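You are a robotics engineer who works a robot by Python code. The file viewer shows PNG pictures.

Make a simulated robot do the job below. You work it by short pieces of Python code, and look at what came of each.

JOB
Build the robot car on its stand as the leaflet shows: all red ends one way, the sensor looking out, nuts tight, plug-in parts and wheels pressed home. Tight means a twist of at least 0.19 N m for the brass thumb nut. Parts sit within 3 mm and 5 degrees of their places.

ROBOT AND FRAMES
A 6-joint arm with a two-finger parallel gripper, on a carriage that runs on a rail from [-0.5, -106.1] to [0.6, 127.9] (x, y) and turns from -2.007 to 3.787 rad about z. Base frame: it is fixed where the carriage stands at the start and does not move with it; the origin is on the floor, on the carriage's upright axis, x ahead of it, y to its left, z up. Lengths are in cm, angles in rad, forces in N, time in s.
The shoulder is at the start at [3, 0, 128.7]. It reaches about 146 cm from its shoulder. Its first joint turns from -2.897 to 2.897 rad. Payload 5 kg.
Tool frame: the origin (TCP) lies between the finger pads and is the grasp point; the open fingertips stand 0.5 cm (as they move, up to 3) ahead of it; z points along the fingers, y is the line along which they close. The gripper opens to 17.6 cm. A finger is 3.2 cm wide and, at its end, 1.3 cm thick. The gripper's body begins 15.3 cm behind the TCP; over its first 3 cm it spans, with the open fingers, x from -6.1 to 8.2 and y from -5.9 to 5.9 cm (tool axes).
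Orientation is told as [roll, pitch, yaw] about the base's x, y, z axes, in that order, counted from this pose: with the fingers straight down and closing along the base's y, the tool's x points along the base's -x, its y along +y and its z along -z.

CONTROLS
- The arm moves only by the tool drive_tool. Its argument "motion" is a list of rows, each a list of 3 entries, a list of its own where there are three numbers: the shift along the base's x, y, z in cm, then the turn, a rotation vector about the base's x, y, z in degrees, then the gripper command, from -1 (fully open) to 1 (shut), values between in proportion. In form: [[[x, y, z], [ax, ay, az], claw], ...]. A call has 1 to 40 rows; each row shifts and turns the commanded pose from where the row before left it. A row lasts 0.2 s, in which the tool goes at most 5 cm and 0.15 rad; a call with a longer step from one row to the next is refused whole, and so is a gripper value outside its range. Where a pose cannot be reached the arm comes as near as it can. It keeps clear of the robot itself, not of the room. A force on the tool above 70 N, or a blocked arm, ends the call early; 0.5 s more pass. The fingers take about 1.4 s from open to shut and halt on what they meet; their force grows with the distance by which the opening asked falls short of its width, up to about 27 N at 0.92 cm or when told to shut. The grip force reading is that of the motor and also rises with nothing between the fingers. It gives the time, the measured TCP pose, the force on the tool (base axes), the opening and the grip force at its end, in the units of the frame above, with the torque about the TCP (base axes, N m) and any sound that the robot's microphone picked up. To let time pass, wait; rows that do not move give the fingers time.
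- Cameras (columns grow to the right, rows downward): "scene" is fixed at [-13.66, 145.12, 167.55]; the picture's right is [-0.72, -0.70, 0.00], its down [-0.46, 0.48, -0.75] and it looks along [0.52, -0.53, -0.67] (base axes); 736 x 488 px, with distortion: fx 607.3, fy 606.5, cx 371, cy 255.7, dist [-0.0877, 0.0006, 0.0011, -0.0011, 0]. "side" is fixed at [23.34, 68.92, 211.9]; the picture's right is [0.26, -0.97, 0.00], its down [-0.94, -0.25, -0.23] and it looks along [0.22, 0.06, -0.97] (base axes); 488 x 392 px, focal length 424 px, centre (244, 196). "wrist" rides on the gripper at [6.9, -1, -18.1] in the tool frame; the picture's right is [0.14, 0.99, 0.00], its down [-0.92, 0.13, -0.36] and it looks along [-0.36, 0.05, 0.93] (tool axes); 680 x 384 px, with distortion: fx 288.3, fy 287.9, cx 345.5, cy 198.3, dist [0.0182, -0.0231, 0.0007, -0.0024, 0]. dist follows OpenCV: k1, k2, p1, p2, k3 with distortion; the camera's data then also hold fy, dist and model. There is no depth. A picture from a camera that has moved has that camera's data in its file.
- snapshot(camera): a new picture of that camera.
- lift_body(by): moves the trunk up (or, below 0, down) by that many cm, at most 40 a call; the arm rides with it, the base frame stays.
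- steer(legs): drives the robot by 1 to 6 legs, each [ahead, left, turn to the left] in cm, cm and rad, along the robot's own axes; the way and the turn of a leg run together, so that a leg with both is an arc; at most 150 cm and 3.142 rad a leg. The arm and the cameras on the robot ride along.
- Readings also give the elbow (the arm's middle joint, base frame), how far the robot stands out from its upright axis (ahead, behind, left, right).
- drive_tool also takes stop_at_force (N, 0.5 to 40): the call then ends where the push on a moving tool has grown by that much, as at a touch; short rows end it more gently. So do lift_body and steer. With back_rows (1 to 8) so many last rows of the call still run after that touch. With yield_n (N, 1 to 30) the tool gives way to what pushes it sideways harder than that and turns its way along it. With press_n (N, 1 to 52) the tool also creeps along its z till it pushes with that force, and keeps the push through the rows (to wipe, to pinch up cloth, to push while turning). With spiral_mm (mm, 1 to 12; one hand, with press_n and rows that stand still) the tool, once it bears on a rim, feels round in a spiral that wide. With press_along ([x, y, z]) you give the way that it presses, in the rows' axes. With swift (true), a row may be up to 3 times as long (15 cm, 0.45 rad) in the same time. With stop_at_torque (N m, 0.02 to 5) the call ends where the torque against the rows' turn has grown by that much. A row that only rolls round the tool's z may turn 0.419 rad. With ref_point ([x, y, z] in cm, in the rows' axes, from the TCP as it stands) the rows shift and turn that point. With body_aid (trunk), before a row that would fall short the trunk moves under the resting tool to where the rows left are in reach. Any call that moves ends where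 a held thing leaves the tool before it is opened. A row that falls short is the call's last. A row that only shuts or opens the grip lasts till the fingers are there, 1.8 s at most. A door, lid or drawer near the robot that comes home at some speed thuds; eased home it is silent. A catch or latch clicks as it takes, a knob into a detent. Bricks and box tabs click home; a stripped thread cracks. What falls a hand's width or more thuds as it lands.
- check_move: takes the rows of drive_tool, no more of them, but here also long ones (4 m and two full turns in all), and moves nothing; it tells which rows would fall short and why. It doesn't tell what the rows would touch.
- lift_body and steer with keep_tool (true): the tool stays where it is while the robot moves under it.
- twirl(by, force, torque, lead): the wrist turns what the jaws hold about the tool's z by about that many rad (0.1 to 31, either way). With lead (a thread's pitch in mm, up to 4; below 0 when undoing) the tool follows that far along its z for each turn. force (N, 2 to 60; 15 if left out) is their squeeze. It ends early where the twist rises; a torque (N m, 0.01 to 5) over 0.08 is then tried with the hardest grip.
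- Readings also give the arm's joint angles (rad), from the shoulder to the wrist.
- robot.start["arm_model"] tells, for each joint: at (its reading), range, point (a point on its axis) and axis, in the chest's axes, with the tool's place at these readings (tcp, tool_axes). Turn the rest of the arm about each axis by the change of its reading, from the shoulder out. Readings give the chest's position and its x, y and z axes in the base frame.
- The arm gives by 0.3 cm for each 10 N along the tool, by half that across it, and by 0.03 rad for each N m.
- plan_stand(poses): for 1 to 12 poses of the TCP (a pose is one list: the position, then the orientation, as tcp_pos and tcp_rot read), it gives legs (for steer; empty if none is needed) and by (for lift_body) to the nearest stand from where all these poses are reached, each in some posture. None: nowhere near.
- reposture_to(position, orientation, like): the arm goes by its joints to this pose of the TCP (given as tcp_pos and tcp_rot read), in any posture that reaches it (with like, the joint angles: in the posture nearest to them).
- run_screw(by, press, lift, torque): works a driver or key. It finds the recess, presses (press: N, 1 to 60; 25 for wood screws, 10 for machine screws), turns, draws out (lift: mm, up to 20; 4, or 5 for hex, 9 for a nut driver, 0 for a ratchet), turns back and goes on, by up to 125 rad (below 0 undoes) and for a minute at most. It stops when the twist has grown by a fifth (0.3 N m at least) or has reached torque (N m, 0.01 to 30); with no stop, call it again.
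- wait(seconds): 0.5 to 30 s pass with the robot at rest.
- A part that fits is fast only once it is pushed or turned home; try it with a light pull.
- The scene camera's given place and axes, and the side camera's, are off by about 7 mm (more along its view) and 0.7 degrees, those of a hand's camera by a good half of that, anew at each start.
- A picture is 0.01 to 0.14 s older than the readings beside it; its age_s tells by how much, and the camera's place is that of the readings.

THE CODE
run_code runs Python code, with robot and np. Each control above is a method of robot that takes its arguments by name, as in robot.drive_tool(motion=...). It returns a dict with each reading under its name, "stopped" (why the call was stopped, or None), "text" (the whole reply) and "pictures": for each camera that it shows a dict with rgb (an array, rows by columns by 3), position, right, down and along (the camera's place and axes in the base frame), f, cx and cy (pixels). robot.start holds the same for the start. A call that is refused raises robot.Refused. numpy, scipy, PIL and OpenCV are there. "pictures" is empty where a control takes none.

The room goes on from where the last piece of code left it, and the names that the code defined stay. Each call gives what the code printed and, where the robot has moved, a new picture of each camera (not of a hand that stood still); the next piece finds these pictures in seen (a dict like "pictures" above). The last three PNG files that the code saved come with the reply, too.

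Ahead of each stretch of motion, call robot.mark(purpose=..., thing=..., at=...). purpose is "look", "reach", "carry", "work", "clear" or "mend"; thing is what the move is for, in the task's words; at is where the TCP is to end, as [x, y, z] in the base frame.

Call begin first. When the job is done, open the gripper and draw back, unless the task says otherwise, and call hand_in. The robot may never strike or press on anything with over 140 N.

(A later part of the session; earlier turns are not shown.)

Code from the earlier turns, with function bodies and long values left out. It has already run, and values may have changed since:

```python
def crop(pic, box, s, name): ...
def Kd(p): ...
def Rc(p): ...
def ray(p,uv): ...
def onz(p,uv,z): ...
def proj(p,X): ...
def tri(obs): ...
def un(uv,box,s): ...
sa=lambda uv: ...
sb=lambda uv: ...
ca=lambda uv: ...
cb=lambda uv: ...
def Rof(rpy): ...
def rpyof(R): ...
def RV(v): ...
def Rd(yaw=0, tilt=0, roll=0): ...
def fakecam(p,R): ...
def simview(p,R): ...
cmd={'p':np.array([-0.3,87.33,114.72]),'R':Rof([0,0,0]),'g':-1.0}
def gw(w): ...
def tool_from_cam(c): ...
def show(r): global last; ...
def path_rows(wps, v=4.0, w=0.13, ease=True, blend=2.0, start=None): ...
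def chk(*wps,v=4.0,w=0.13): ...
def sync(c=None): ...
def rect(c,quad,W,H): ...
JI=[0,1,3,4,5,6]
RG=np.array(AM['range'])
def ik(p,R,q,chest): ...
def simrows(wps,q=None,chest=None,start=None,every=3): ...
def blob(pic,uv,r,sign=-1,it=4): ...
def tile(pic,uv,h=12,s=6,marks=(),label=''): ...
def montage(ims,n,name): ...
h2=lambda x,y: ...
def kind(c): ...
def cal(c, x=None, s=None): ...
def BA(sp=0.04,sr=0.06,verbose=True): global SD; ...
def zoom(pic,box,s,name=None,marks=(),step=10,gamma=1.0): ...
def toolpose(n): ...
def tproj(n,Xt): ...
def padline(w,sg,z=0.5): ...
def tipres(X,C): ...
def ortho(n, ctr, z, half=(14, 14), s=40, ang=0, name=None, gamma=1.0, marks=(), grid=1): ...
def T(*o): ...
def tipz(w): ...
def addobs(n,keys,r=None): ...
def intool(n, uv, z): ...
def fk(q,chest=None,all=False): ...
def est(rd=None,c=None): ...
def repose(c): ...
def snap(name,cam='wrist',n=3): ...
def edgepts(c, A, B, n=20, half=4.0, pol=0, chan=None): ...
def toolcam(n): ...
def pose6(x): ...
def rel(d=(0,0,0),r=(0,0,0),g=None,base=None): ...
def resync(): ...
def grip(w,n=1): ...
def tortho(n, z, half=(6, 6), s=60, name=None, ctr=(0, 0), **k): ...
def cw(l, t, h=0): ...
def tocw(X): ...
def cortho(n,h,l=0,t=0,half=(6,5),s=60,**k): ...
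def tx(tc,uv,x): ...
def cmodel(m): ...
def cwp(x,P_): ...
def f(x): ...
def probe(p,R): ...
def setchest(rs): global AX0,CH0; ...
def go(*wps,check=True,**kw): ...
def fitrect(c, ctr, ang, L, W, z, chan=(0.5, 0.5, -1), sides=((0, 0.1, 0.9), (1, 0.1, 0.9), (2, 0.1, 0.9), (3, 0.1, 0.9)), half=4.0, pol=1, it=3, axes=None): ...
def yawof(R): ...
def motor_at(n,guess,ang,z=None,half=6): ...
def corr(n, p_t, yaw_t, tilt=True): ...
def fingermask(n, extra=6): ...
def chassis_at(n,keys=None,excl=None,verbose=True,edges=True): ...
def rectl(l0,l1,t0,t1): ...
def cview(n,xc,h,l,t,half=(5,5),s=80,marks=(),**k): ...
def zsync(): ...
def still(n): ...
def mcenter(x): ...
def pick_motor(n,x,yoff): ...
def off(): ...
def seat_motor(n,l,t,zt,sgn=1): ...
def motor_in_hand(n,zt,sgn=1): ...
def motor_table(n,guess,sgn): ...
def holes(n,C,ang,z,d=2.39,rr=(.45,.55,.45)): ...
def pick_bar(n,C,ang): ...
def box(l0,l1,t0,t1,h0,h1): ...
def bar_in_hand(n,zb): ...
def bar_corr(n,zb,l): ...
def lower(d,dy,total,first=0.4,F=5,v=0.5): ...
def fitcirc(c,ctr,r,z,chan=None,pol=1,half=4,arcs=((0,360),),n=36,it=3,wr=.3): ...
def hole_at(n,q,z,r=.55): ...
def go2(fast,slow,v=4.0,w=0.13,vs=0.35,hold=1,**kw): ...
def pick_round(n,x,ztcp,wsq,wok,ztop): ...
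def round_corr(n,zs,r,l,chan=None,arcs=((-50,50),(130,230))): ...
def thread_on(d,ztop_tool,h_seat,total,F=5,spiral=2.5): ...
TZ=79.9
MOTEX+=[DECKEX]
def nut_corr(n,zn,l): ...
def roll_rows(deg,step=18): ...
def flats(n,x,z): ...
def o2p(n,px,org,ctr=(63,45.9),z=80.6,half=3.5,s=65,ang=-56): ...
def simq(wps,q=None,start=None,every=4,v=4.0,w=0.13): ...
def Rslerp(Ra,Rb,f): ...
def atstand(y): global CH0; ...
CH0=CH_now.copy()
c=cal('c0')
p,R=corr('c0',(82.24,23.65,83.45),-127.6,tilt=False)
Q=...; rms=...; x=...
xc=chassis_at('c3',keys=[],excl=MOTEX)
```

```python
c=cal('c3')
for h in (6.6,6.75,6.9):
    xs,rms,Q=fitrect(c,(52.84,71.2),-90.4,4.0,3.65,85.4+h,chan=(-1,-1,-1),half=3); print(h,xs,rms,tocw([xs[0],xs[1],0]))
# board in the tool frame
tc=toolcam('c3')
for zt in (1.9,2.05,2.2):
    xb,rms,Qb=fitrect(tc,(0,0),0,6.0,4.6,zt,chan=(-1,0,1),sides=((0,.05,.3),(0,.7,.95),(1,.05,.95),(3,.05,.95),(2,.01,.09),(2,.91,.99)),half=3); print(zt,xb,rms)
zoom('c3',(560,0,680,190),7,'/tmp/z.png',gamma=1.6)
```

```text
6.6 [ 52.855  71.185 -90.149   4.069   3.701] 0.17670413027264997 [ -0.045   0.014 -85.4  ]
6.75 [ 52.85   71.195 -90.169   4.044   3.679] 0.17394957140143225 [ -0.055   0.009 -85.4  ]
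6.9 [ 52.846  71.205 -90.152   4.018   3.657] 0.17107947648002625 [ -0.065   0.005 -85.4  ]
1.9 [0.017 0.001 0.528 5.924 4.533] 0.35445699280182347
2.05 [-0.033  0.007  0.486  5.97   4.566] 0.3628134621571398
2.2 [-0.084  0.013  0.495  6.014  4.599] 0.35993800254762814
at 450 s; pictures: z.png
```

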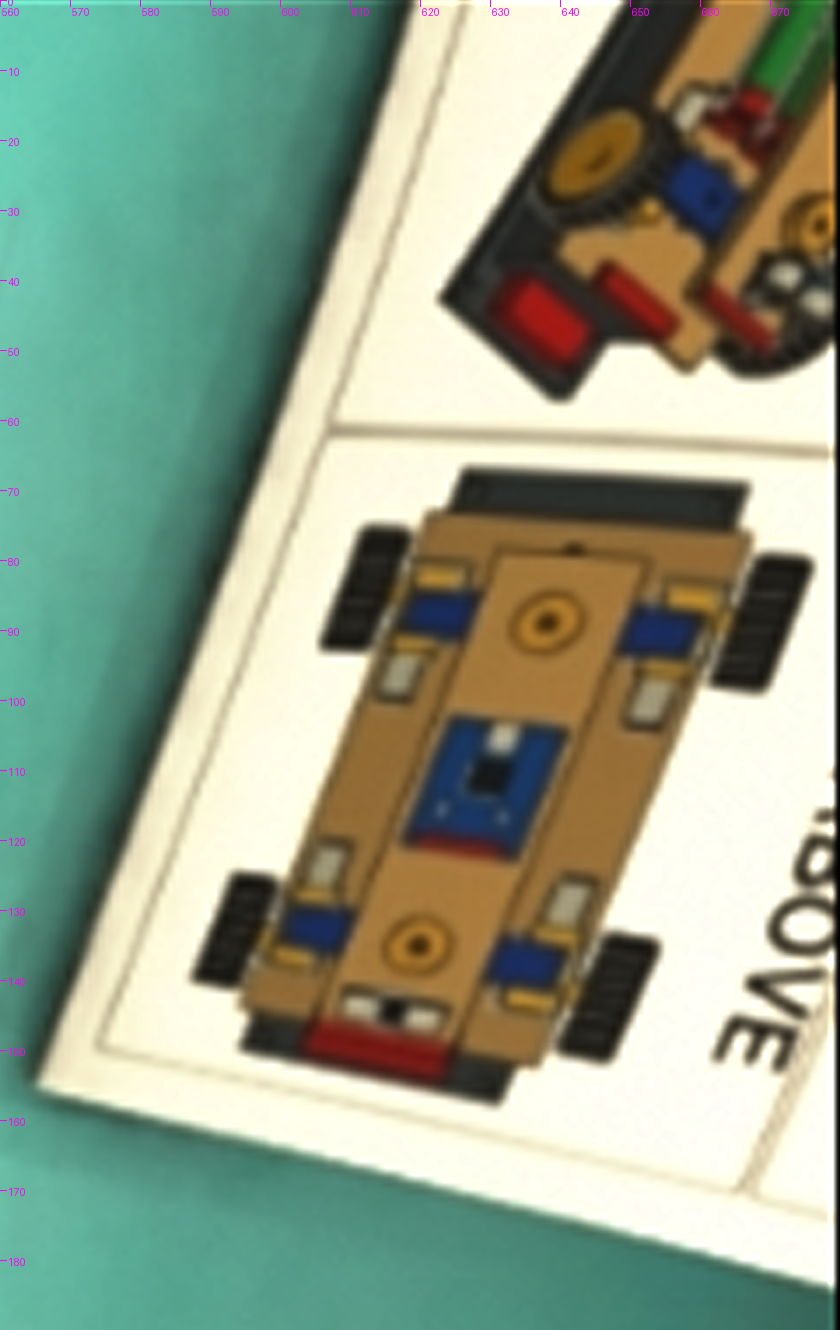

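```python
p,R=corr('c3',(52.84,71.275,96.0),-89.95)
go((p+[0,-0.9,0.9],R,None),(p,R,None),v=2.0,hold=1)
snap('c4')
xc4=chassis_at('c4',keys=[],excl=MOTEX)
# rear nut as a mark on the deck, in both pictures
for n in ('c3','c4'):
    try:
        print(n,fitcirc(cal(n),cw(-7.5,0)[:2],1.3,85.4+6.9,chan=(0,0,-1),half=3)[:2])
    except Exception as e: print(n,e)
cview('c4',xc4,6.0,-5,0,half=(7,7),s=70,name='/tmp/o.png',gamma=1.5)
```

```text
t 451.3 p [52.99, 71.29, 95.81] rpy [ -0.1   0.1 -90. ] F [-0.6, 0.7, -0.4] T [-0.02, 0.03, 0.03] w 4.58 ff 26.5 stop None
   | joints allow a turn about the tool's z of: [0.873, -5.061]
   err [-0.04 -0.01  0.05] [0.06 0.37 0.26] q [0.248, 0.319, 0.0, 2.176, -0.002, 0.646, 2.037]
   est tcp [53.004 71.236 95.825] rpy [ -0.     -0.047 -89.888]
   chassis [ 52.763  71.19  -90.249] [] 34 rms 0.29
c3 (array([52.856, 78.738,  1.439]), 0.26)
c4 (array([52.807, 78.654,  1.393]), 0.57)
at 451 s; pictures: scene, wrist, side, o.png
```

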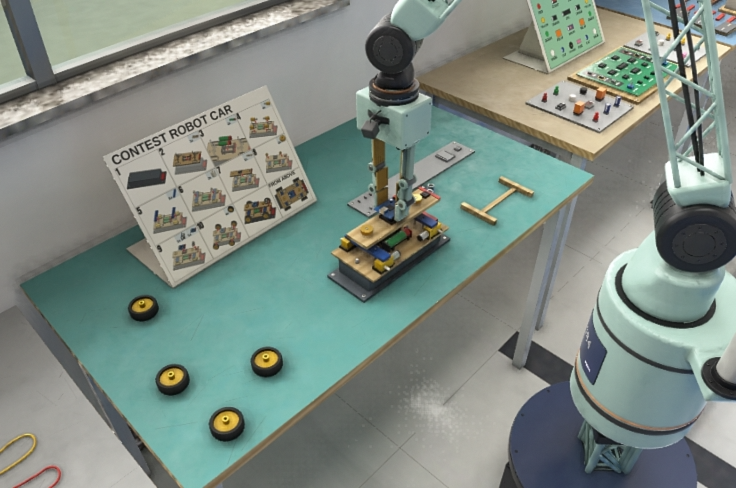

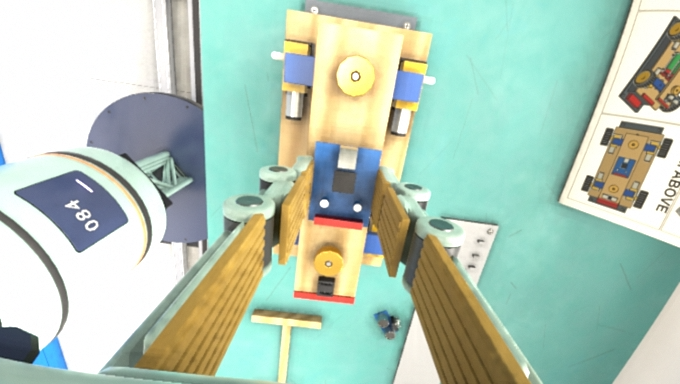

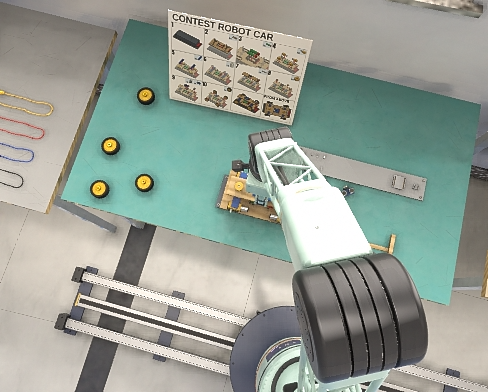

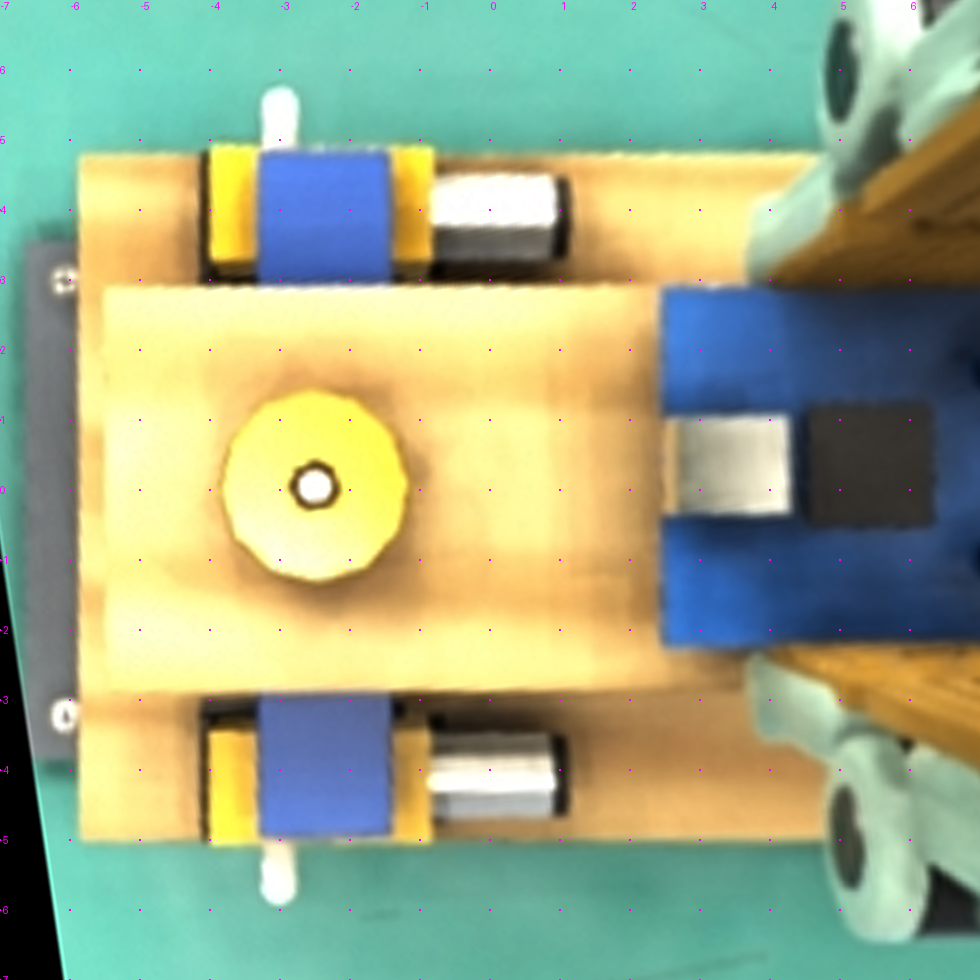

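```python
robot.mark(purpose='work',thing='controller board',at=[52.8,71.25,94.8])
r=lower((-0.19,0.0,0),0,1.5,first=0.12,F=6,v=0.25)
snap('c5')
xc5=chassis_at('c5',keys=[],excl=MOTEX)
print(fitcirc(cal('c5'),cw(-7.5,0)[:2],1.3,85.4+6.9,chan=(0,0,-1),half=3)[:2])
tc=toolcam('c5')
xb,rms,Qb=fitrect(tc,(0,0),0,6.0,4.6,2.2,chan=(-1,0,1),sides=((0,.05,.3),(0,.7,.95),(1,.05,.95),(3,.05,.95),(2,.01,.09),(2,.91,.99)),half=3); print(xb,rms)
```

```text
t 453.0 p [52.77, 71.27, 95.28] rpy [ -0.1   0.1 -90. ] F [-0.8, 1.4, 1.0] T [0.02, 0.01, 0.0] w 4.58 ff 26.3 stop stopped in row 6: the force on the tool changed by as much as was asked; the commanded pose now lies on the row's line, as far along as the tool got
   | joints allow a turn about the tool's z of: [0.873, -5.061] | stopped in row 6: the force on the tool changed by as much as was asked; the commanded pose now lies on the row's line, as far along as the tool got
   err [-0.07 -0.03  1.02] [0.12 0.37 0.26] q [0.246, 0.325, 0.0, 2.185, 0.002, 0.63, 2.037]
   est tcp [52.797 71.305 95.286] rpy [ -0.017   0.081 -89.914]
   chassis [ 52.807  71.21  -90.273] [] 32 rms 0.26
(array([52.874, 78.67 ,  1.393]), 0.55)
[-0.091  0.015  0.106  6.051  4.604] 0.19074964240117295
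at 453 s; pictures: scene, wrist, side
```

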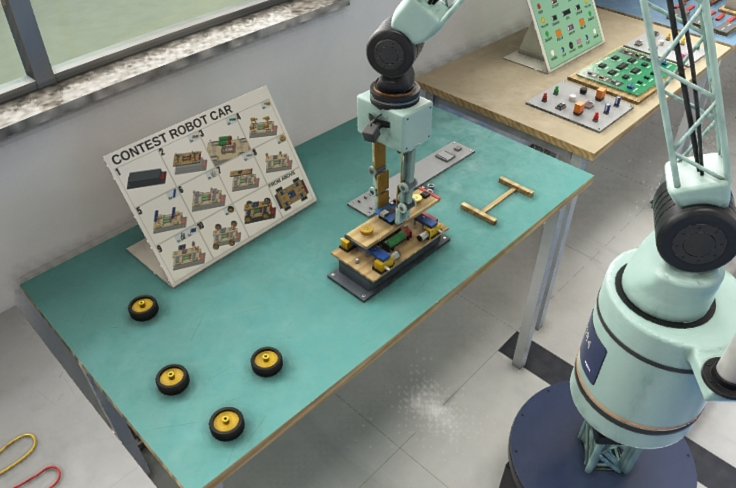

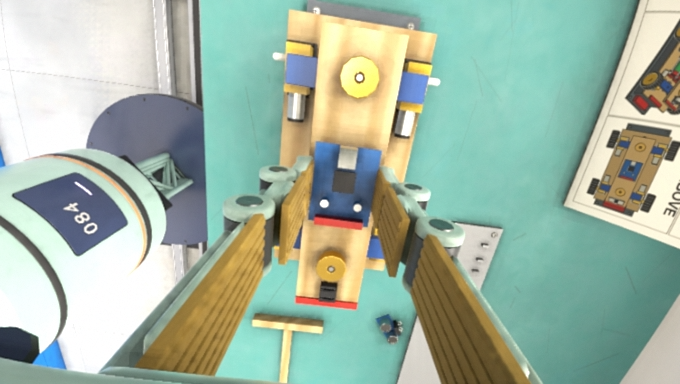

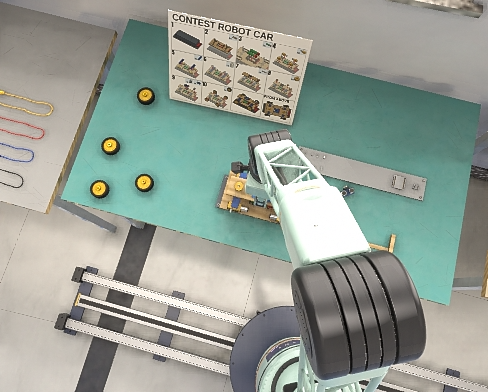

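```python
r=go(rel((0.02,0,-1.6)),v=0.2,ease=False,stop_at_force=25); zsync()
snap('c6')
tc=toolcam('c6')
xb,rms,Qb=fitrect(tc,(0,0),0,6.0,4.6,2.2,chan=(-1,0,1),sides=((0,.05,.3),(0,.7,.95),(1,.05,.95),(3,.05,.95),(2,.01,.09),(2,.91,.99)),half=3); print(xb,rms)
xc6=chassis_at('c6',keys=[],excl=MOTEX)
snap('s_b','scene'); zoom('s_b',(350,170,450,250),10,'/tmp/z.png')
```

```text
t 455.1 p [52.84, 71.31, 94.86] rpy [  0.    0.3 -90.1] F [0.8, -0.3, 1.2] T [0.0, -0.01, -0.02] w 4.58 ff 26.4 stop stopped in row 8: the force on the tool changed by as much as was asked; the commanded pose now lies on the row's line, as far along as the tool got
   | joints allow a turn about the tool's z of: [0.873, -5.061] | heard: snap | stopped in row 8: the force on the tool changed by as much as was asked; the commanded pose now lies on the row's line, as far along as the tool got
   err [-0.02  0.01  1.2 ] [0.35 0.26 0.14] q [0.25, 0.33, 0.0, 2.19, 0.009, 0.62, 2.03]
   est tcp [52.839 71.26  94.837] rpy [ -0.032   0.309 -90.055]
[-0.1    0.016  0.066  6.06   4.605] 0.21181516899907332
   chassis [ 52.808  71.214 -90.303] [] 32 rms 0.26
at 455 s; pictures: scene, wrist, side, z.png
```

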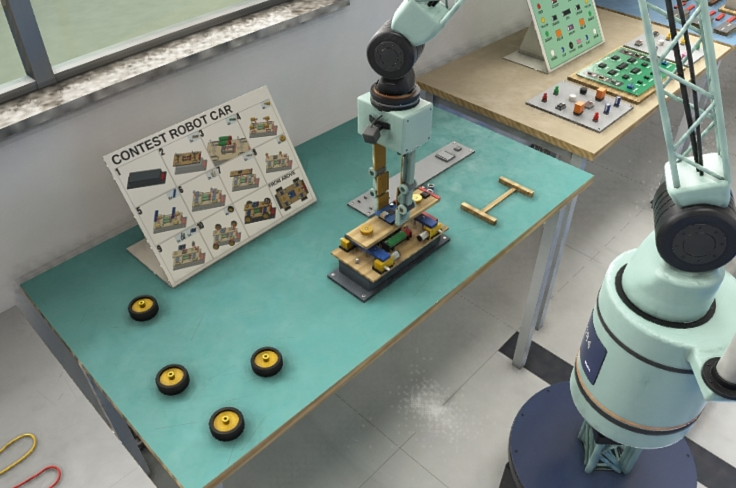

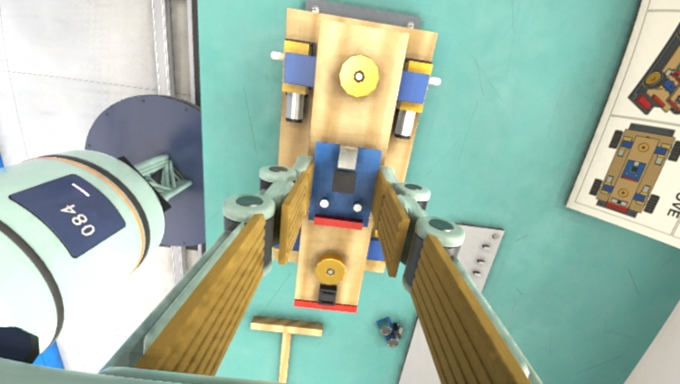

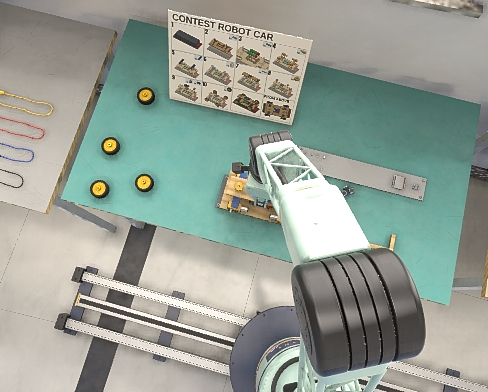

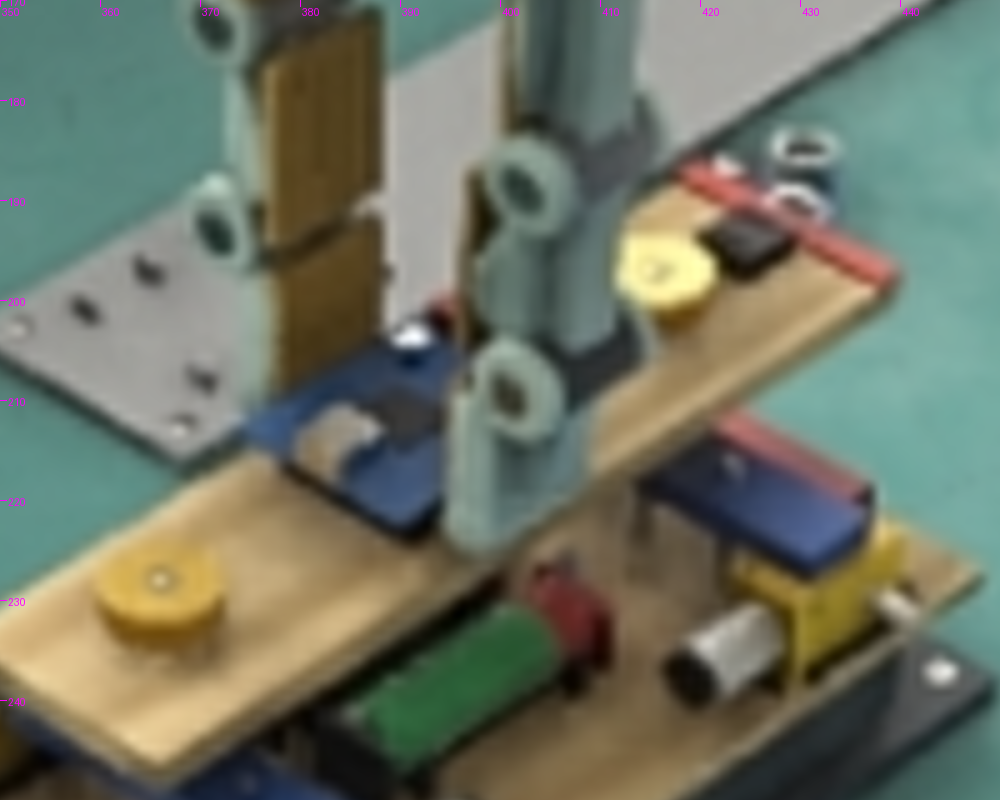

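```python
r=go(rel((0,0,0.3)),v=0.05,ease=False,stop_at_force=3.5,hold=0); print(est()[0])
```

```text
t 456.0 p [52.83, 71.31, 94.86] rpy [  0.    0.3 -90.1] F [1.2, -0.3, 0.2] T [-0.01, -0.01, 0.0] w 4.58 ff 26.6 stop stopped in row 2: the force on the tool changed by as much as was asked; the commanded pose now lies on the row's line, as far along as the tool got
   | joints allow a turn about the tool's z of: [0.873, -5.061] | stopped in row 2: the force on the tool changed by as much as was asked; the commanded pose now lies on the row's line, as far along as the tool got
   err [-0.03  0.01 -0.26] [0.35 0.26 0.14] q [0.25, 0.33, 0.0, 2.19, 0.007, 0.62, 2.032]
[52.823 71.234 94.831]
at 456 s; pictures: scene, wrist, side
```

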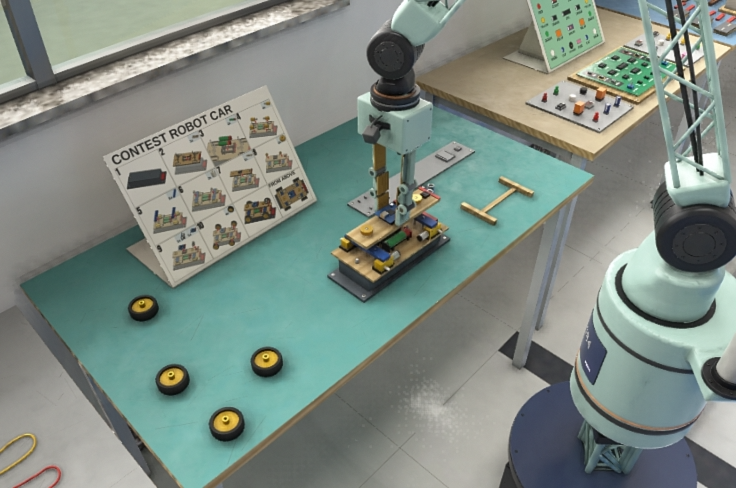

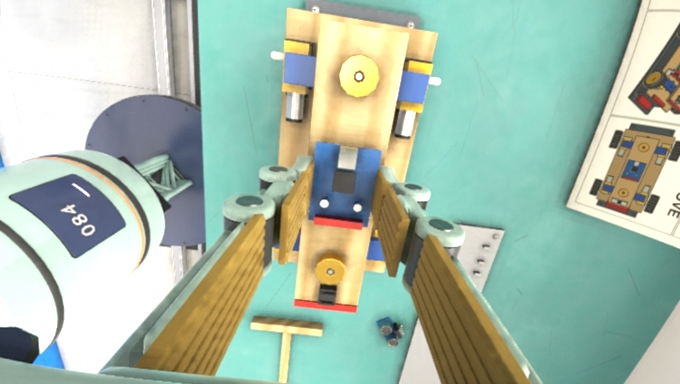

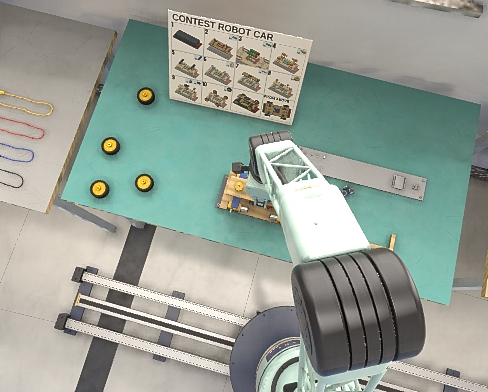

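```python
zsync()
print(RG,JI)
def ikpath(wps,q,start,ch,every=100):
    rows,end=path_rows(wps,4,0.13,start=start); p=start['p'].copy();R=start['R'].copy(); mx=0; Q=[]; bad=False
    for r in rows:
        p=p+r[0];R=RV(r[1])@R;qn,e=ik(p,R,q,ch); mx=max(mx,np.abs(qn-q).max()); q=qn; Q.append(q[JI]); bad|=e>1e-3 or any(not RG[j][0]<=q[j]<=RG[j][1] for j in JI)
    Q=np.array(Q); return q,end,dict(n=len(rows),mx=round(mx,2),bad=bad,lo=np.round(Q.min(0),2),hi=np.round(Q.max(0),2),end=np.round(q[JI],2))
P=lambda *a:np.array(a,float)
for ys in (95,102,110):
    ch=CH0+[0.0047*(ys-43.8),ys-43.8,0]; print('== stand',ys)
    st=dict(p=P(52.8,69,102),R=Rd(-90),g=0); q=np.array(last['joint angles'])
    for f in np.linspace(0,1,12): q,e=ik(st['p'],st['R'],q,CH0*(1-f)+ch*f)
    print(np.round(q[JI],2))
    seq=[('prepick',[(P(56,50,97),Rd(-125,-35),0),(P(58,42.5,86),Rd(-146,-60),0)]),('pick',[(P(61.3,44.7,82.9),Rd(-146,-60),0)]),
         ('plug',[(P(61,45,88),Rd(-146,-55),0),(P(58,48,95),Rd(-190,-20),0),(P(55,53,98),Rd(-235,10),0),(P(52.75,58.5,96),Rd(-270.5,30),0)])]
    for nm,w in seq:
        q,st,inf=ikpath(w,q,st,ch); print(nm,inf)
```

```text
[[-2.862  2.862]
 [-1.466  2.059]
 [ 0.     0.   ]
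 [ 0.035  2.566]
 [-2.862  2.862]
 [-2.007  2.007]
 [-3.002  3.002]] [0, 1, 3, 4, 5, 6]
== stand 95
[1.22 0.26 2.1  0.   0.79 1.06]
prepick {'n': 13, 'mx': np.float64(0.12), 'bad': False, 'lo': array([1.26, 0.27, 1.79, 0.06, 0.8 , 0.5 ]), 'hi': array([1.87, 0.86, 2.08, 1.17, 1.18, 1.02]), 'end': array([1.87, 0.86, 1.82, 1.17, 1.18, 0.5 ])}
pick {'n': 3, 'mx': np.float64(0.03), 'bad': False, 'lo': array([1.82, 0.87, 1.82, 1.19, 1.14, 0.46]), 'hi': array([1.85, 0.9 , 1.83, 1.23, 1.17, 0.49]), 'end': array([1.82, 0.9 , 1.83, 1.23, 1.14, 0.46])}
plug {'n': 23, 'mx': np.float64(0.35), 'bad': True, 'lo': array([1.44, 0.44, 1.77, 0.05, 0.44, 0.5 ]), 'hi': array([1.81, 0.86, 2.05, 1.21, 1.18, 3.67]), 'end': array([1.55, 0.57, 1.82, 0.37, 1.18, 3.67])}
== stand 102
[1.32 0.3  2.02 0.   0.82 0.96]
prepick {'n': 13, 'mx': np.float64(0.11), 'bad': False, 'lo': array([1.36, 0.32, 1.64, 0.05, 0.83, 0.6 ]), 'hi': array([1.9 , 0.92, 2.  , 1.11, 1.24, 0.93]), 'end': array([1.9 , 0.92, 1.65, 1.11, 1.24, 0.6 ])}
pick {'n': 3, 'mx': np.float64(0.02), 'bad': False, 'lo': array([1.86, 0.92, 1.65, 1.12, 1.2 , 0.56]), 'hi': array([1.89, 0.95, 1.67, 1.16, 1.23, 0.59]), 'end': array([1.86, 0.95, 1.67, 1.16, 1.2 , 0.56])}
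plug {'n': 23, 'mx': np.float64(0.31), 'bad': True, 'lo': array([1.5 , 0.5 , 1.65, 0.04, 0.52, 0.6 ]), 'hi': array([1.85, 0.91, 1.92, 1.14, 1.26, 3.65]), 'end': array([1.61, 0.63, 1.68, 0.34, 1.26, 3.65])}
== stand 110
[1.42 0.37 1.92 0.   0.86 0.86]
prepick {'n': 13, 'mx': np.float64(0.11), 'bad': False, 'lo': array([1.46, 0.39, 1.43, 0.05, 0.88, 0.71]), 'hi': array([1.94, 0.99, 1.89, 1.05, 1.33, 0.85]), 'end': array([1.94, 0.99, 1.43, 1.05, 1.33, 0.71])}
pick {'n': 3, 'mx': np.float64(0.02), 'bad': False, 'lo': array([1.89, 1.  , 1.44, 1.06, 1.28, 0.68]), 'hi': array([1.92, 1.02, 1.46, 1.09, 1.31, 0.71]), 'end': array([1.89, 1.02, 1.46, 1.09, 1.28, 0.68])}
plug {'n': 23, 'mx': np.float64(0.27), 'bad': True, 'lo': array([1.57, 0.57, 1.47, 0.03, 0.61, 0.71]), 'hi': array([1.89, 0.99, 1.77, 1.07, 1.37, 3.64]), 'end': array([1.67, 0.71, 1.51, 0.3 , 1.37, 3.64])}
at 456 s; pictures: none, as the robot has not moved
```

```python
def azv(a): return P(np.cos(np.radians(a)),np.sin(np.radians(a)),0)
UP=P(0,0,1)
def wpick(c,yaw,back=0.3,clr=0.25):
    R=Rd(yaw,-45); f=azv(yaw+180); return P(c[0],c[1],TZ+clr)-back*f-R@P(-1.6,0,2.92),R
WH={1:(77.4,117.8),2:(57.7,123.3),3:(43.15,121.9),4:(48.86,108.91)}
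def jpath(qa,qb,ch,n=8,g=None):
    return [(*fk(qa+(qb-qa)*f,ch),g) for f in np.linspace(0,1,n+1)[1:]]
for ys in (95,102):
    ch=CH0+[0.0047*(ys-43.8),ys-43.8,0]; print('== stand',ys)
    st=dict(p=P(52.75,58.5,96),R=Rd(89.5,30),g=0); q,e=ik(st['p'],st['R'],P(1.61,0.63,0,1.68,0.34,1.26,-2.63),ch); print(q)
    plan=[(4,-90,(54,104),-90,(-8.45,-1)),(3,-90,(54,104),-90,(8.45,-1)),(2,90,(62,106),90,(-8.45,1)),(1,90,(66,106),90,(8.45,1))]
    for k,yp,spot,yr,(l,sg) in plan:
        pp,Rp=wpick(WH[k],yp); ypl=-180.5 if sg<0 else -0.5
        mid=[(P(55,80,105),Rd(0,0),0)] if k==4 else ([(P(55,100,100),Rd(-45,0),0)] if k==2 else [])
        seq=[('pick',mid+[(pp+5*UP,Rp,0),(pp,Rp,0)]),('stand',[(P(*spot,90),Rd(yr,0),0),(P(*spot,83.5)+2.3*azv(yr+180),Rd(yr,45),0)]),('vert',[(P(*spot,83.7),Rd(yr,0),0)]),('place',[(cw(l,sg*10,10),Rd(ypl),0),(cw(l,sg*8.35,2.1),Rd(ypl),0),(cw(l,sg*9,14),Rd(ypl),0)])]
        for nm,w in seq:
            q,st,inf=ikpath(w,q,st,ch); print(k,nm,inf['n'],inf['mx'],inf['bad'],inf['lo'],inf['hi'],inf['end'])
```

```text
== stand 95
[ 1.55   0.569  0.     1.816  0.375  1.185 -2.615]
4 pick 29 0.22 False [ 0.99  0.2   1.84  0.02  0.78 -2.56] [1.54 0.62 2.48 1.26 1.16 0.27] [0.99 0.62 2.48 1.26 0.8  0.05]
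4 stand 14 0.36 False [ 0.15  0.35  2.2  -0.82  0.44  0.11] [0.96 0.68 2.47 1.24 0.95 2.87] [ 0.15  0.68  2.2  -0.82  0.95  2.87]
4 vert 8 0.28 False [ 0.17  0.45  2.21 -0.81  0.33  1.71] [0.58 0.66 2.36 0.   0.9  2.84] [0.58 0.45 2.36 0.   0.33 1.71]
4 place 19 0.1 False [0.6  0.13 2.37 0.   0.33 1.75] [1.12 0.44 2.47 0.   0.65 2.76] [1.11 0.13 2.37 0.   0.65 2.75]
3 pick 17 0.24 True [ 0.71  0.11  2.39  0.04  0.49 -0.15] [1.11 0.61 2.65 1.68 0.79 2.68] [ 0.71  0.61  2.64  1.68  0.79 -0.15]
3 stand 14 0.37 True [ 0.15  0.35  2.2  -0.82  0.41 -0.07] [0.71 0.68 2.62 1.63 0.95 2.87] [ 0.15  0.68  2.2  -0.82  0.95  2.87]
3 vert 8 0.28 False [ 0.17  0.45  2.21 -0.81  0.33  1.71] [0.58 0.66 2.36 0.   0.9  2.84] [0.58 0.45 2.36 0.   0.33 1.71]
3 place 19 0.09 False [0.61 0.24 2.2  0.   0.33 1.74] [1.41 0.44 2.41 0.   0.7  2.46] [1.41 0.24 2.2  0.   0.7  2.46]
2 pick 40 0.09 False [-0.03  0.18  1.86 -0.6   0.68 -0.43] [1.39 0.79 2.28 0.   1.22 2.41] [-0.03  0.79  1.87 -0.6   1.16 -0.38]
2 stand 14 0.3 False [-0.    0.43  1.91 -0.6   0.53 -2.8 ] [ 0.99  0.75  2.2   1.06  1.1  -0.41] [ 0.99  0.68  2.18  1.06  0.89 -2.8 ]
2 vert 8 0.3 False [ 0.56  0.52  2.19  0.    0.43 -2.76] [ 0.97  0.66  2.21  1.05  0.84 -1.42] [ 0.56  0.52  2.19  0.    0.43 -1.42]
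2 place 19 0.09 False [ 0.58  0.34  2.03  0.    0.44 -1.38] [ 1.    0.51  2.19  0.    0.77 -0.28] [ 1.    0.34  2.03  0.    0.77 -0.28]
1 pick 17 0.07 False [ 0.17  0.35  1.53 -0.69  0.78 -0.65] [ 0.97  0.91  2.03 -0.03  1.31 -0.23] [ 0.17  0.91  1.54 -0.69  1.26 -0.61]
1 stand 14 0.27 False [ 0.19  0.47  1.59 -0.66  0.58 -2.73] [ 0.98  0.87  2.11  1.04  1.2  -0.63] [ 0.98  0.71  2.1   1.04  0.92 -2.73]
1 vert 8 0.28 False [ 0.57  0.55  2.1   0.    0.48 -2.69] [ 0.95  0.69  2.12  1.01  0.87 -1.43] [ 0.57  0.55  2.1   0.    0.49 -1.43]
1 place 19 0.08 False [ 0.6   0.42  1.89  0.    0.49 -1.4 ] [ 1.25  0.55  2.12  0.    0.83 -0.52] [ 1.24  0.42  1.89  0.    0.83 -0.52]
== stand 102
[ 1.61   0.632  0.     1.683  0.339  1.265 -2.631]
4 pick 29 0.22 False [ 1.11  0.23  1.71  0.02  0.82 -2.58] [1.6  0.63 2.43 1.09 1.24 0.26] [1.12 0.63 2.43 1.09 0.82 0.1 ]
4 stand 14 0.34 False [ 0.25  0.34  2.27 -0.94  0.45  0.15] [1.1  0.66 2.43 1.08 0.89 2.9 ] [ 0.25  0.66  2.27 -0.94  0.89  2.9 ]
4 vert 8 0.32 False [ 0.27  0.45  2.29 -0.94  0.32  1.57] [0.71 0.64 2.37 0.   0.84 2.88] [0.71 0.45 2.37 0.   0.32 1.57]
4 place 19 0.1 False [0.73 0.17 2.31 0.   0.33 1.61] [1.25 0.44 2.41 0.   0.67 2.62] [1.25 0.17 2.31 0.   0.67 2.62]
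3 pick 17 0.22 True [ 0.88  0.15  2.33  0.04  0.55 -0.14] [1.24 0.61 2.63 1.5  0.79 2.54] [ 0.88  0.61  2.62  1.5   0.77 -0.14]
3 stand 14 0.34 True [ 0.25  0.34  2.27 -0.94  0.44 -0.05] [0.88 0.66 2.61 1.45 0.89 2.9 ] [ 0.25  0.66  2.27 -0.94  0.89  2.9 ]
3 vert 8 0.32 False [ 0.27  0.45  2.29 -0.94  0.32  1.57] [0.71 0.64 2.37 0.   0.84 2.88] [0.71 0.45 2.37 0.   0.32 1.57]
3 place 19 0.08 False [0.74 0.29 2.11 0.   0.33 1.6 ] [1.51 0.44 2.39 0.   0.74 2.37] [1.5  0.29 2.11 0.   0.74 2.36]
2 pick 40 0.09 False [ 0.04  0.2   1.97 -0.67  0.7  -0.42] [1.49 0.75 2.24 0.   1.15 2.32] [ 0.04  0.75  1.98 -0.67  1.08 -0.36]
2 stand 14 0.32 False [ 0.07  0.42  2.01 -0.67  0.54 -2.78] [ 1.1   0.71  2.18  0.95  1.02 -0.39] [ 1.1   0.7   2.13  0.95  0.94 -2.78]
2 vert 8 0.27 False [ 0.68  0.51  2.14  0.    0.43 -2.75] [ 1.08  0.68  2.2   0.94  0.89 -1.54] [ 0.68  0.51  2.2   0.    0.43 -1.54]
2 place 19 0.1 False [ 0.7   0.37  1.99  0.    0.43 -1.5 ] [ 1.11  0.51  2.2   0.    0.79 -0.38] [ 1.11  0.37  1.99  0.    0.79 -0.38]
1 pick 17 0.07 False [ 0.24  0.37  1.63 -0.74  0.8  -0.65] [ 1.07  0.87  1.98 -0.04  1.23 -0.32] [ 0.24  0.87  1.64 -0.74  1.19 -0.61]
1 stand 14 0.27 False [ 0.26  0.46  1.68 -0.72  0.59 -2.72] [ 1.08  0.83  2.09  0.94  1.13 -0.62] [ 1.08  0.72  2.05  0.94  0.97 -2.72]
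1 vert 8 0.25 False [ 0.68  0.55  2.06  0.    0.48 -2.68] [ 1.05  0.7   2.12  0.92  0.92 -1.54] [ 0.68  0.55  2.12  0.    0.48 -1.54]
1 place 19 0.08 False [ 0.71  0.47  1.81  0.    0.48 -1.51] [ 1.33  0.57  2.12  0.    0.87 -0.6 ] [ 1.33  0.47  1.81  0.    0.87 -0.6 ]
at 456 s; pictures: none, as the robot has not moved
```

```python
robot.mark(purpose='clear',thing='controller board',at=[52.8,70,100])
grip(6.0)
robot.mark(purpose='reach',thing='sensor',at=[57,52,99])
go(rel((0,0,4.5)),((54.5,63,101.5),Rd(-100,0),None),((57,52,99),Rd(-125,-15),gw(5.8)),v=4,hold=1)
snap('u0')
h=0.717; d=54.0*np.array([0.0047,1.0]); leg=[float(d@[np.cos(h),np.sin(h)]),float(d@[-np.sin(h),np.cos(h)]),0.0]; print(leg)
r=show(robot.steer(legs=[leg],keep_tool=True)); print(r['robot x, y, heading'],r['chest position'],r['joint angles'])
rs=[r]; setchest(rs); resync(); print(cmd)
snap('u1')
```

```text
t 456.8 p [52.78, 71.33, 94.84] rpy [  0.2  -0.1 -90. ] F [-0.1, -0.1, -0.4] T [-0.02, 0.01, 0.01] w 6.06 ff 0.0 stop None
   | mean force: [0.75, -1.02, -0.03] | joints allow a turn about the tool's z of: [0.873, -5.061]
t 459.3 p [57.02, 52.08, 99.16] rpy [  -0.2   15.1 -125. ] F [0.5, -0.3, 0.3] T [-0.04, 0.02, -0.01] w 5.86 ff 0.0 stop None
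   | joints allow a turn about the tool's z of: [1.222, -4.712]
   err [0.02 0.08 0.16] [0.15 0.1  0.03] q [0.731, 0.209, 0.0, 2.292, 0.44, 0.534, 1.796]
   est tcp [57.026 52.079 99.167] rpy [  -0.114   15.101 -124.964]
[35.67612920082775, 40.53736818894198, 0.0]
t 470.5 p [57.13, 52.59, 99.09] rpy [  -0.1   15.  -124.7] F [0.3, -0.8, 0.0] T [0.02, -0.05, -0.01] w 5.86 ff 0.1 stop None
[0.49, 98.0, 0.717] [0.47, 98.07, 103.71] [1.552, 0.501, 0.0, 1.782, 0.316, 0.944, 1.147]
{'p': array([57.16 , 52.556, 99.129]), 'R': array([[ 0.551,  0.821,  0.147],
       [ 0.793, -0.57 ,  0.213],
       [ 0.259, -0.001, -0.966]]), 'g': 0.34090909090909094}
   est tcp [57.163 52.54  99.103] rpy [  -0.069   15.004 -124.791]
at 470 s; pictures: scene, wrist, side
```

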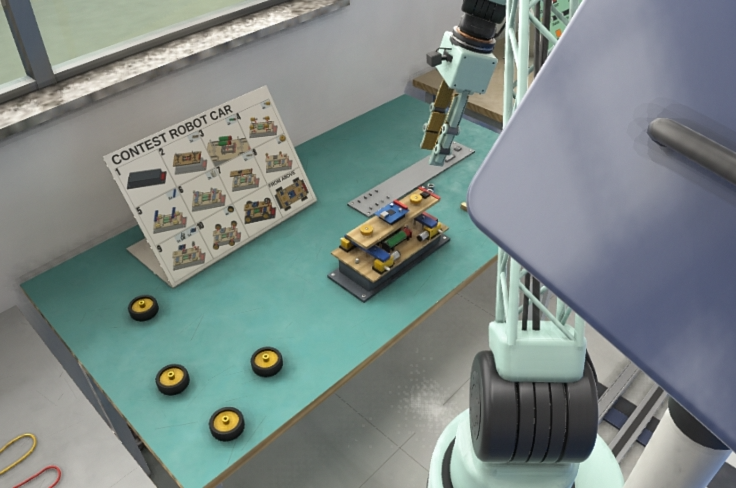

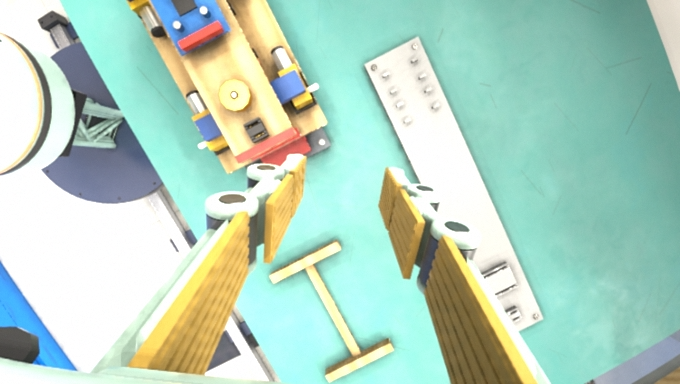

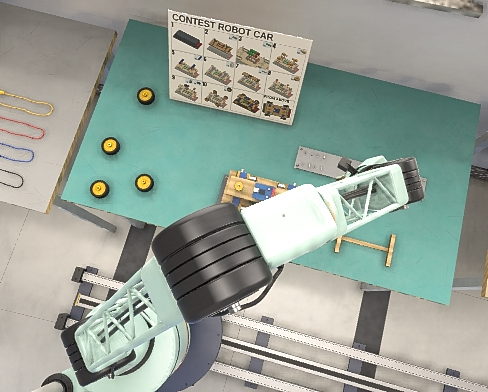

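```python
robot.mark(purpose='reach',thing='sensor',at=[61.3,44.7,82.9])
RS=Rd(-146,-60); PS=P(61.3,44.7,82.9)
go(((57,46,92),Rd(-138,-42),None),(PS-4*RS[:,2]+0.5*UP,RS,None),v=3.5,w=0.12,hold=1)
rs.append(last); print(last['chest position'])
snap('u2')
zoom('u2',(280,110,420,230),7,'/tmp/z.png')
```

```text
t 472.8 p [58.3, 42.75, 85.41] rpy [   0.3   60.2 -145.9] F [0.0, 0.8, -0.6] T [0.07, -0.05, 0.02] w 5.86 ff 0.0 stop None
   | joints allow a turn about the tool's z of: [2.443, -3.491]
   err [-0.13 -0.01  0.01] [-0.05 -0.23 -0.23] q [1.881, 0.892, 0.0, 1.751, 1.155, 1.203, 0.527]
[0.49, 98.07, 103.72]
   est tcp [58.396 42.799 85.365] rpy [   0.169   60.244 -145.969]
at 473 s; pictures: scene, wrist, side, z.png
```

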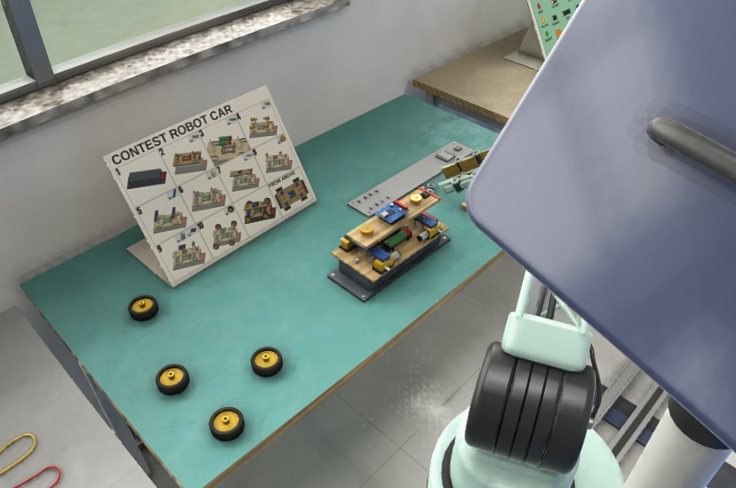

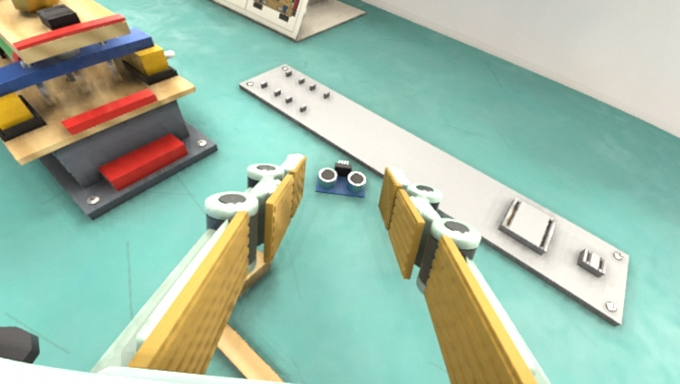

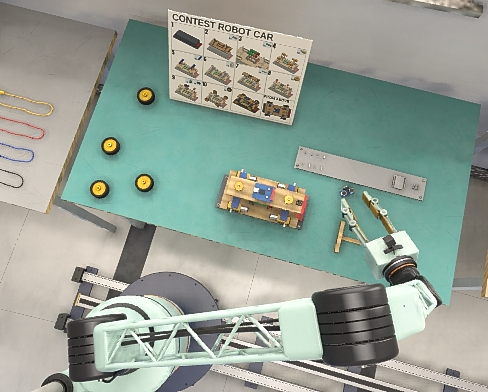

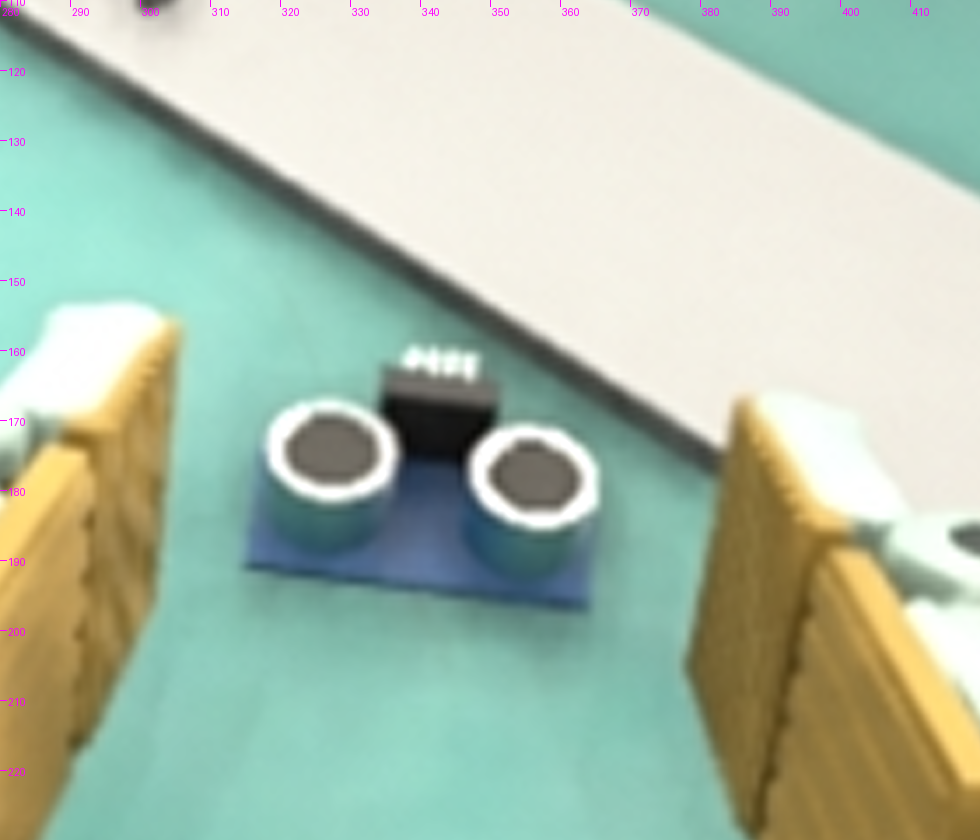

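```python
SU=azv(-56);SV=azv(34);SO=P(63,45.9,79.77)+0.06*SU
def sw(u,v,w): return SO+u*SU+v*SV+w*UP
c=cal('u2')
for z in (81.0,81.16,81.3):
    E=[]
    for uv in ((327.3,174),(356.3,177.8)):
        x,rms,pts=fitcirc(c,onz(c,uv,z)[:2],0.6,z,pol=-1,half=2.5); E.append(x)
    E=np.array(E); m=E[:,:2].mean(0); d=E[1,:2]-E[0,:2]
    print(z,m,'sep',np.linalg.norm(d),'ang',np.degrees(np.arctan2(d[1],d[0])),'r',E[:,2],'uv',(m-SO[:2])@SU[:2],(m-SO[:2])@SV[:2])
def sbox(u0,u1,v0,v1,w): return np.array([sw(u0,v0,w),sw(u1,v0,w),sw(u1,v1,w),sw(u0,v1,w),sw(u0,v0,w)])
circ=lambda u,v,w,r:np.array([sw(u+r*np.cos(a),v+r*np.sin(a),w) for a in np.linspace(0,2*np.pi,30)])
mk=[(proj(c,sbox(-2.25,2.25,-1.22,.87,.16)),'yellow'),(proj(c,sbox(-.8,.8,.83,1.31,1.5)),'red')]+[(proj(c,circ(u,-.19,1.39,.82)),'red') for u in(-1.3,1.3)]
zoom('u2',(305,150,375,210),14,'/tmp/z.png',marks=mk)
# same in the top views
for n in ('c5','c6','u0'):
    cc=cal(n); print(n,proj(cc,[sw(-1.3,-.19,1.39),sw(1.3,-.19,1.39)]))
```

```text
81.0 [63.26  46.063] sep 2.6495218415776938 ang -56.02047228359529 r [0.609 0.598] uv -0.04995988030025931 0.3071890381288959
81.16 [63.132 45.985] sep 2.6271503556288645 ang -56.009574929285364 r [0.604 0.594] uv -0.05671734371338866 0.15698145946394998
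81.3 [63.019 45.916] sep 2.6075621078071745 ang -56.01496798040914 r [0.6   0.589] uv -0.06213775334595609 0.024741545893836668
c5 [[384.997 326.982]
 [391.977 339.292]]
c6 [[385.654 329.95 ]
 [392.756 342.388]]
u0 [[393.02  199.007]
 [410.203 208.43 ]]
at 473 s; pictures: z.png
```

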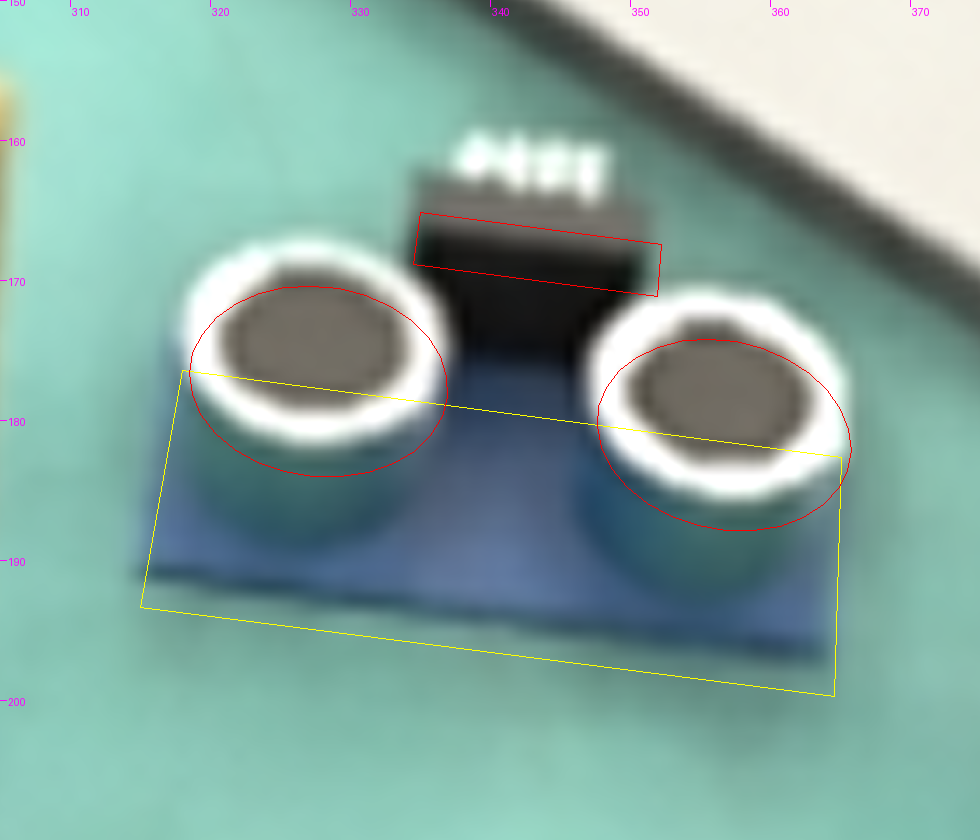

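```python
p,R=corr('u2',(61.54,44.92,83.14),RS)
go((p,R,gw(5.5)),v=1.2,hold=1,stop_at_force=5)
rs.append(last)
snap('u3')
c=cal('u3')
for z in (81.0,81.16,81.3,81.45):
    E=[]
    for u in (-1.3,1.3):
        x,rms,pts=fitcirc(c,onz(c,proj(c,P(63.02,45.916,81.3)+u*SU)[0],z)[:2],0.6,z,pol=-1,half=3); E.append(x)
    E=np.array(E); m=E[:,:2].mean(0); d=E[1,:2]-E[0,:2]
    pt,Rt=toolpose('u3'); ap=pt+Rt@P(-1.6,0,2.98)-P(*m,z-1.39)
    print(z,m,'sep',np.linalg.norm(d),'ang',np.degrees(np.arctan2(d[1],d[0])),'r',E[:,2],'apex uvw',ap@SU,ap@SV,ap[2])
zoom('u3',(285,135,405,235),8,'/tmp/z.png',marks=[(tproj('u3',padline(last['width'],s,tipz(last['width']))),'red') for s in(-1,1)])
```

```text
t 475.1 p [61.51, 44.98, 83.28] rpy [   0.3   59.8 -145.5] F [0.4, -0.4, 0.2] T [-0.01, -0.03, -0.03] w 5.59 ff 0.1 stop None
   | joints allow a turn about the tool's z of: [2.443, -3.491]
   err [-0.06  0.1   0.1 ] [-0.21 -0.15  0.06] q [1.831, 0.911, 0.0, 1.763, 1.199, 1.162, 0.504]
   est tcp [61.597 44.981 83.28 ] rpy [   0.368   59.688 -145.514]
81.0 [63.255 45.973] sep 2.6544316748560446 ang -55.44885751435317 r [0.618 0.621] apex uvw -0.10062982457925918 -0.16385324284853267 0.7849615129923251
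81.16 [63.143 45.907] sep 2.6293529935510205 ang -55.44403488805288 r [0.612 0.616] apex uvw -0.09267143494920402 -0.03400433339169785 0.6249615129923285
81.3 [63.044 45.849] sep 2.6077579459575904 ang -55.44092601543861 r [0.607 0.611] apex uvw -0.0858097242406729 0.07975647781289329 0.4849615129923279
81.45 [62.939 45.787] sep 2.584556179420309 ang -55.47902818855374 r [0.601 0.606] apex uvw -0.0786928940495678 0.20191889716698339 0.33496151299232224
at 475 s; pictures: scene, wrist, side, z.png
```

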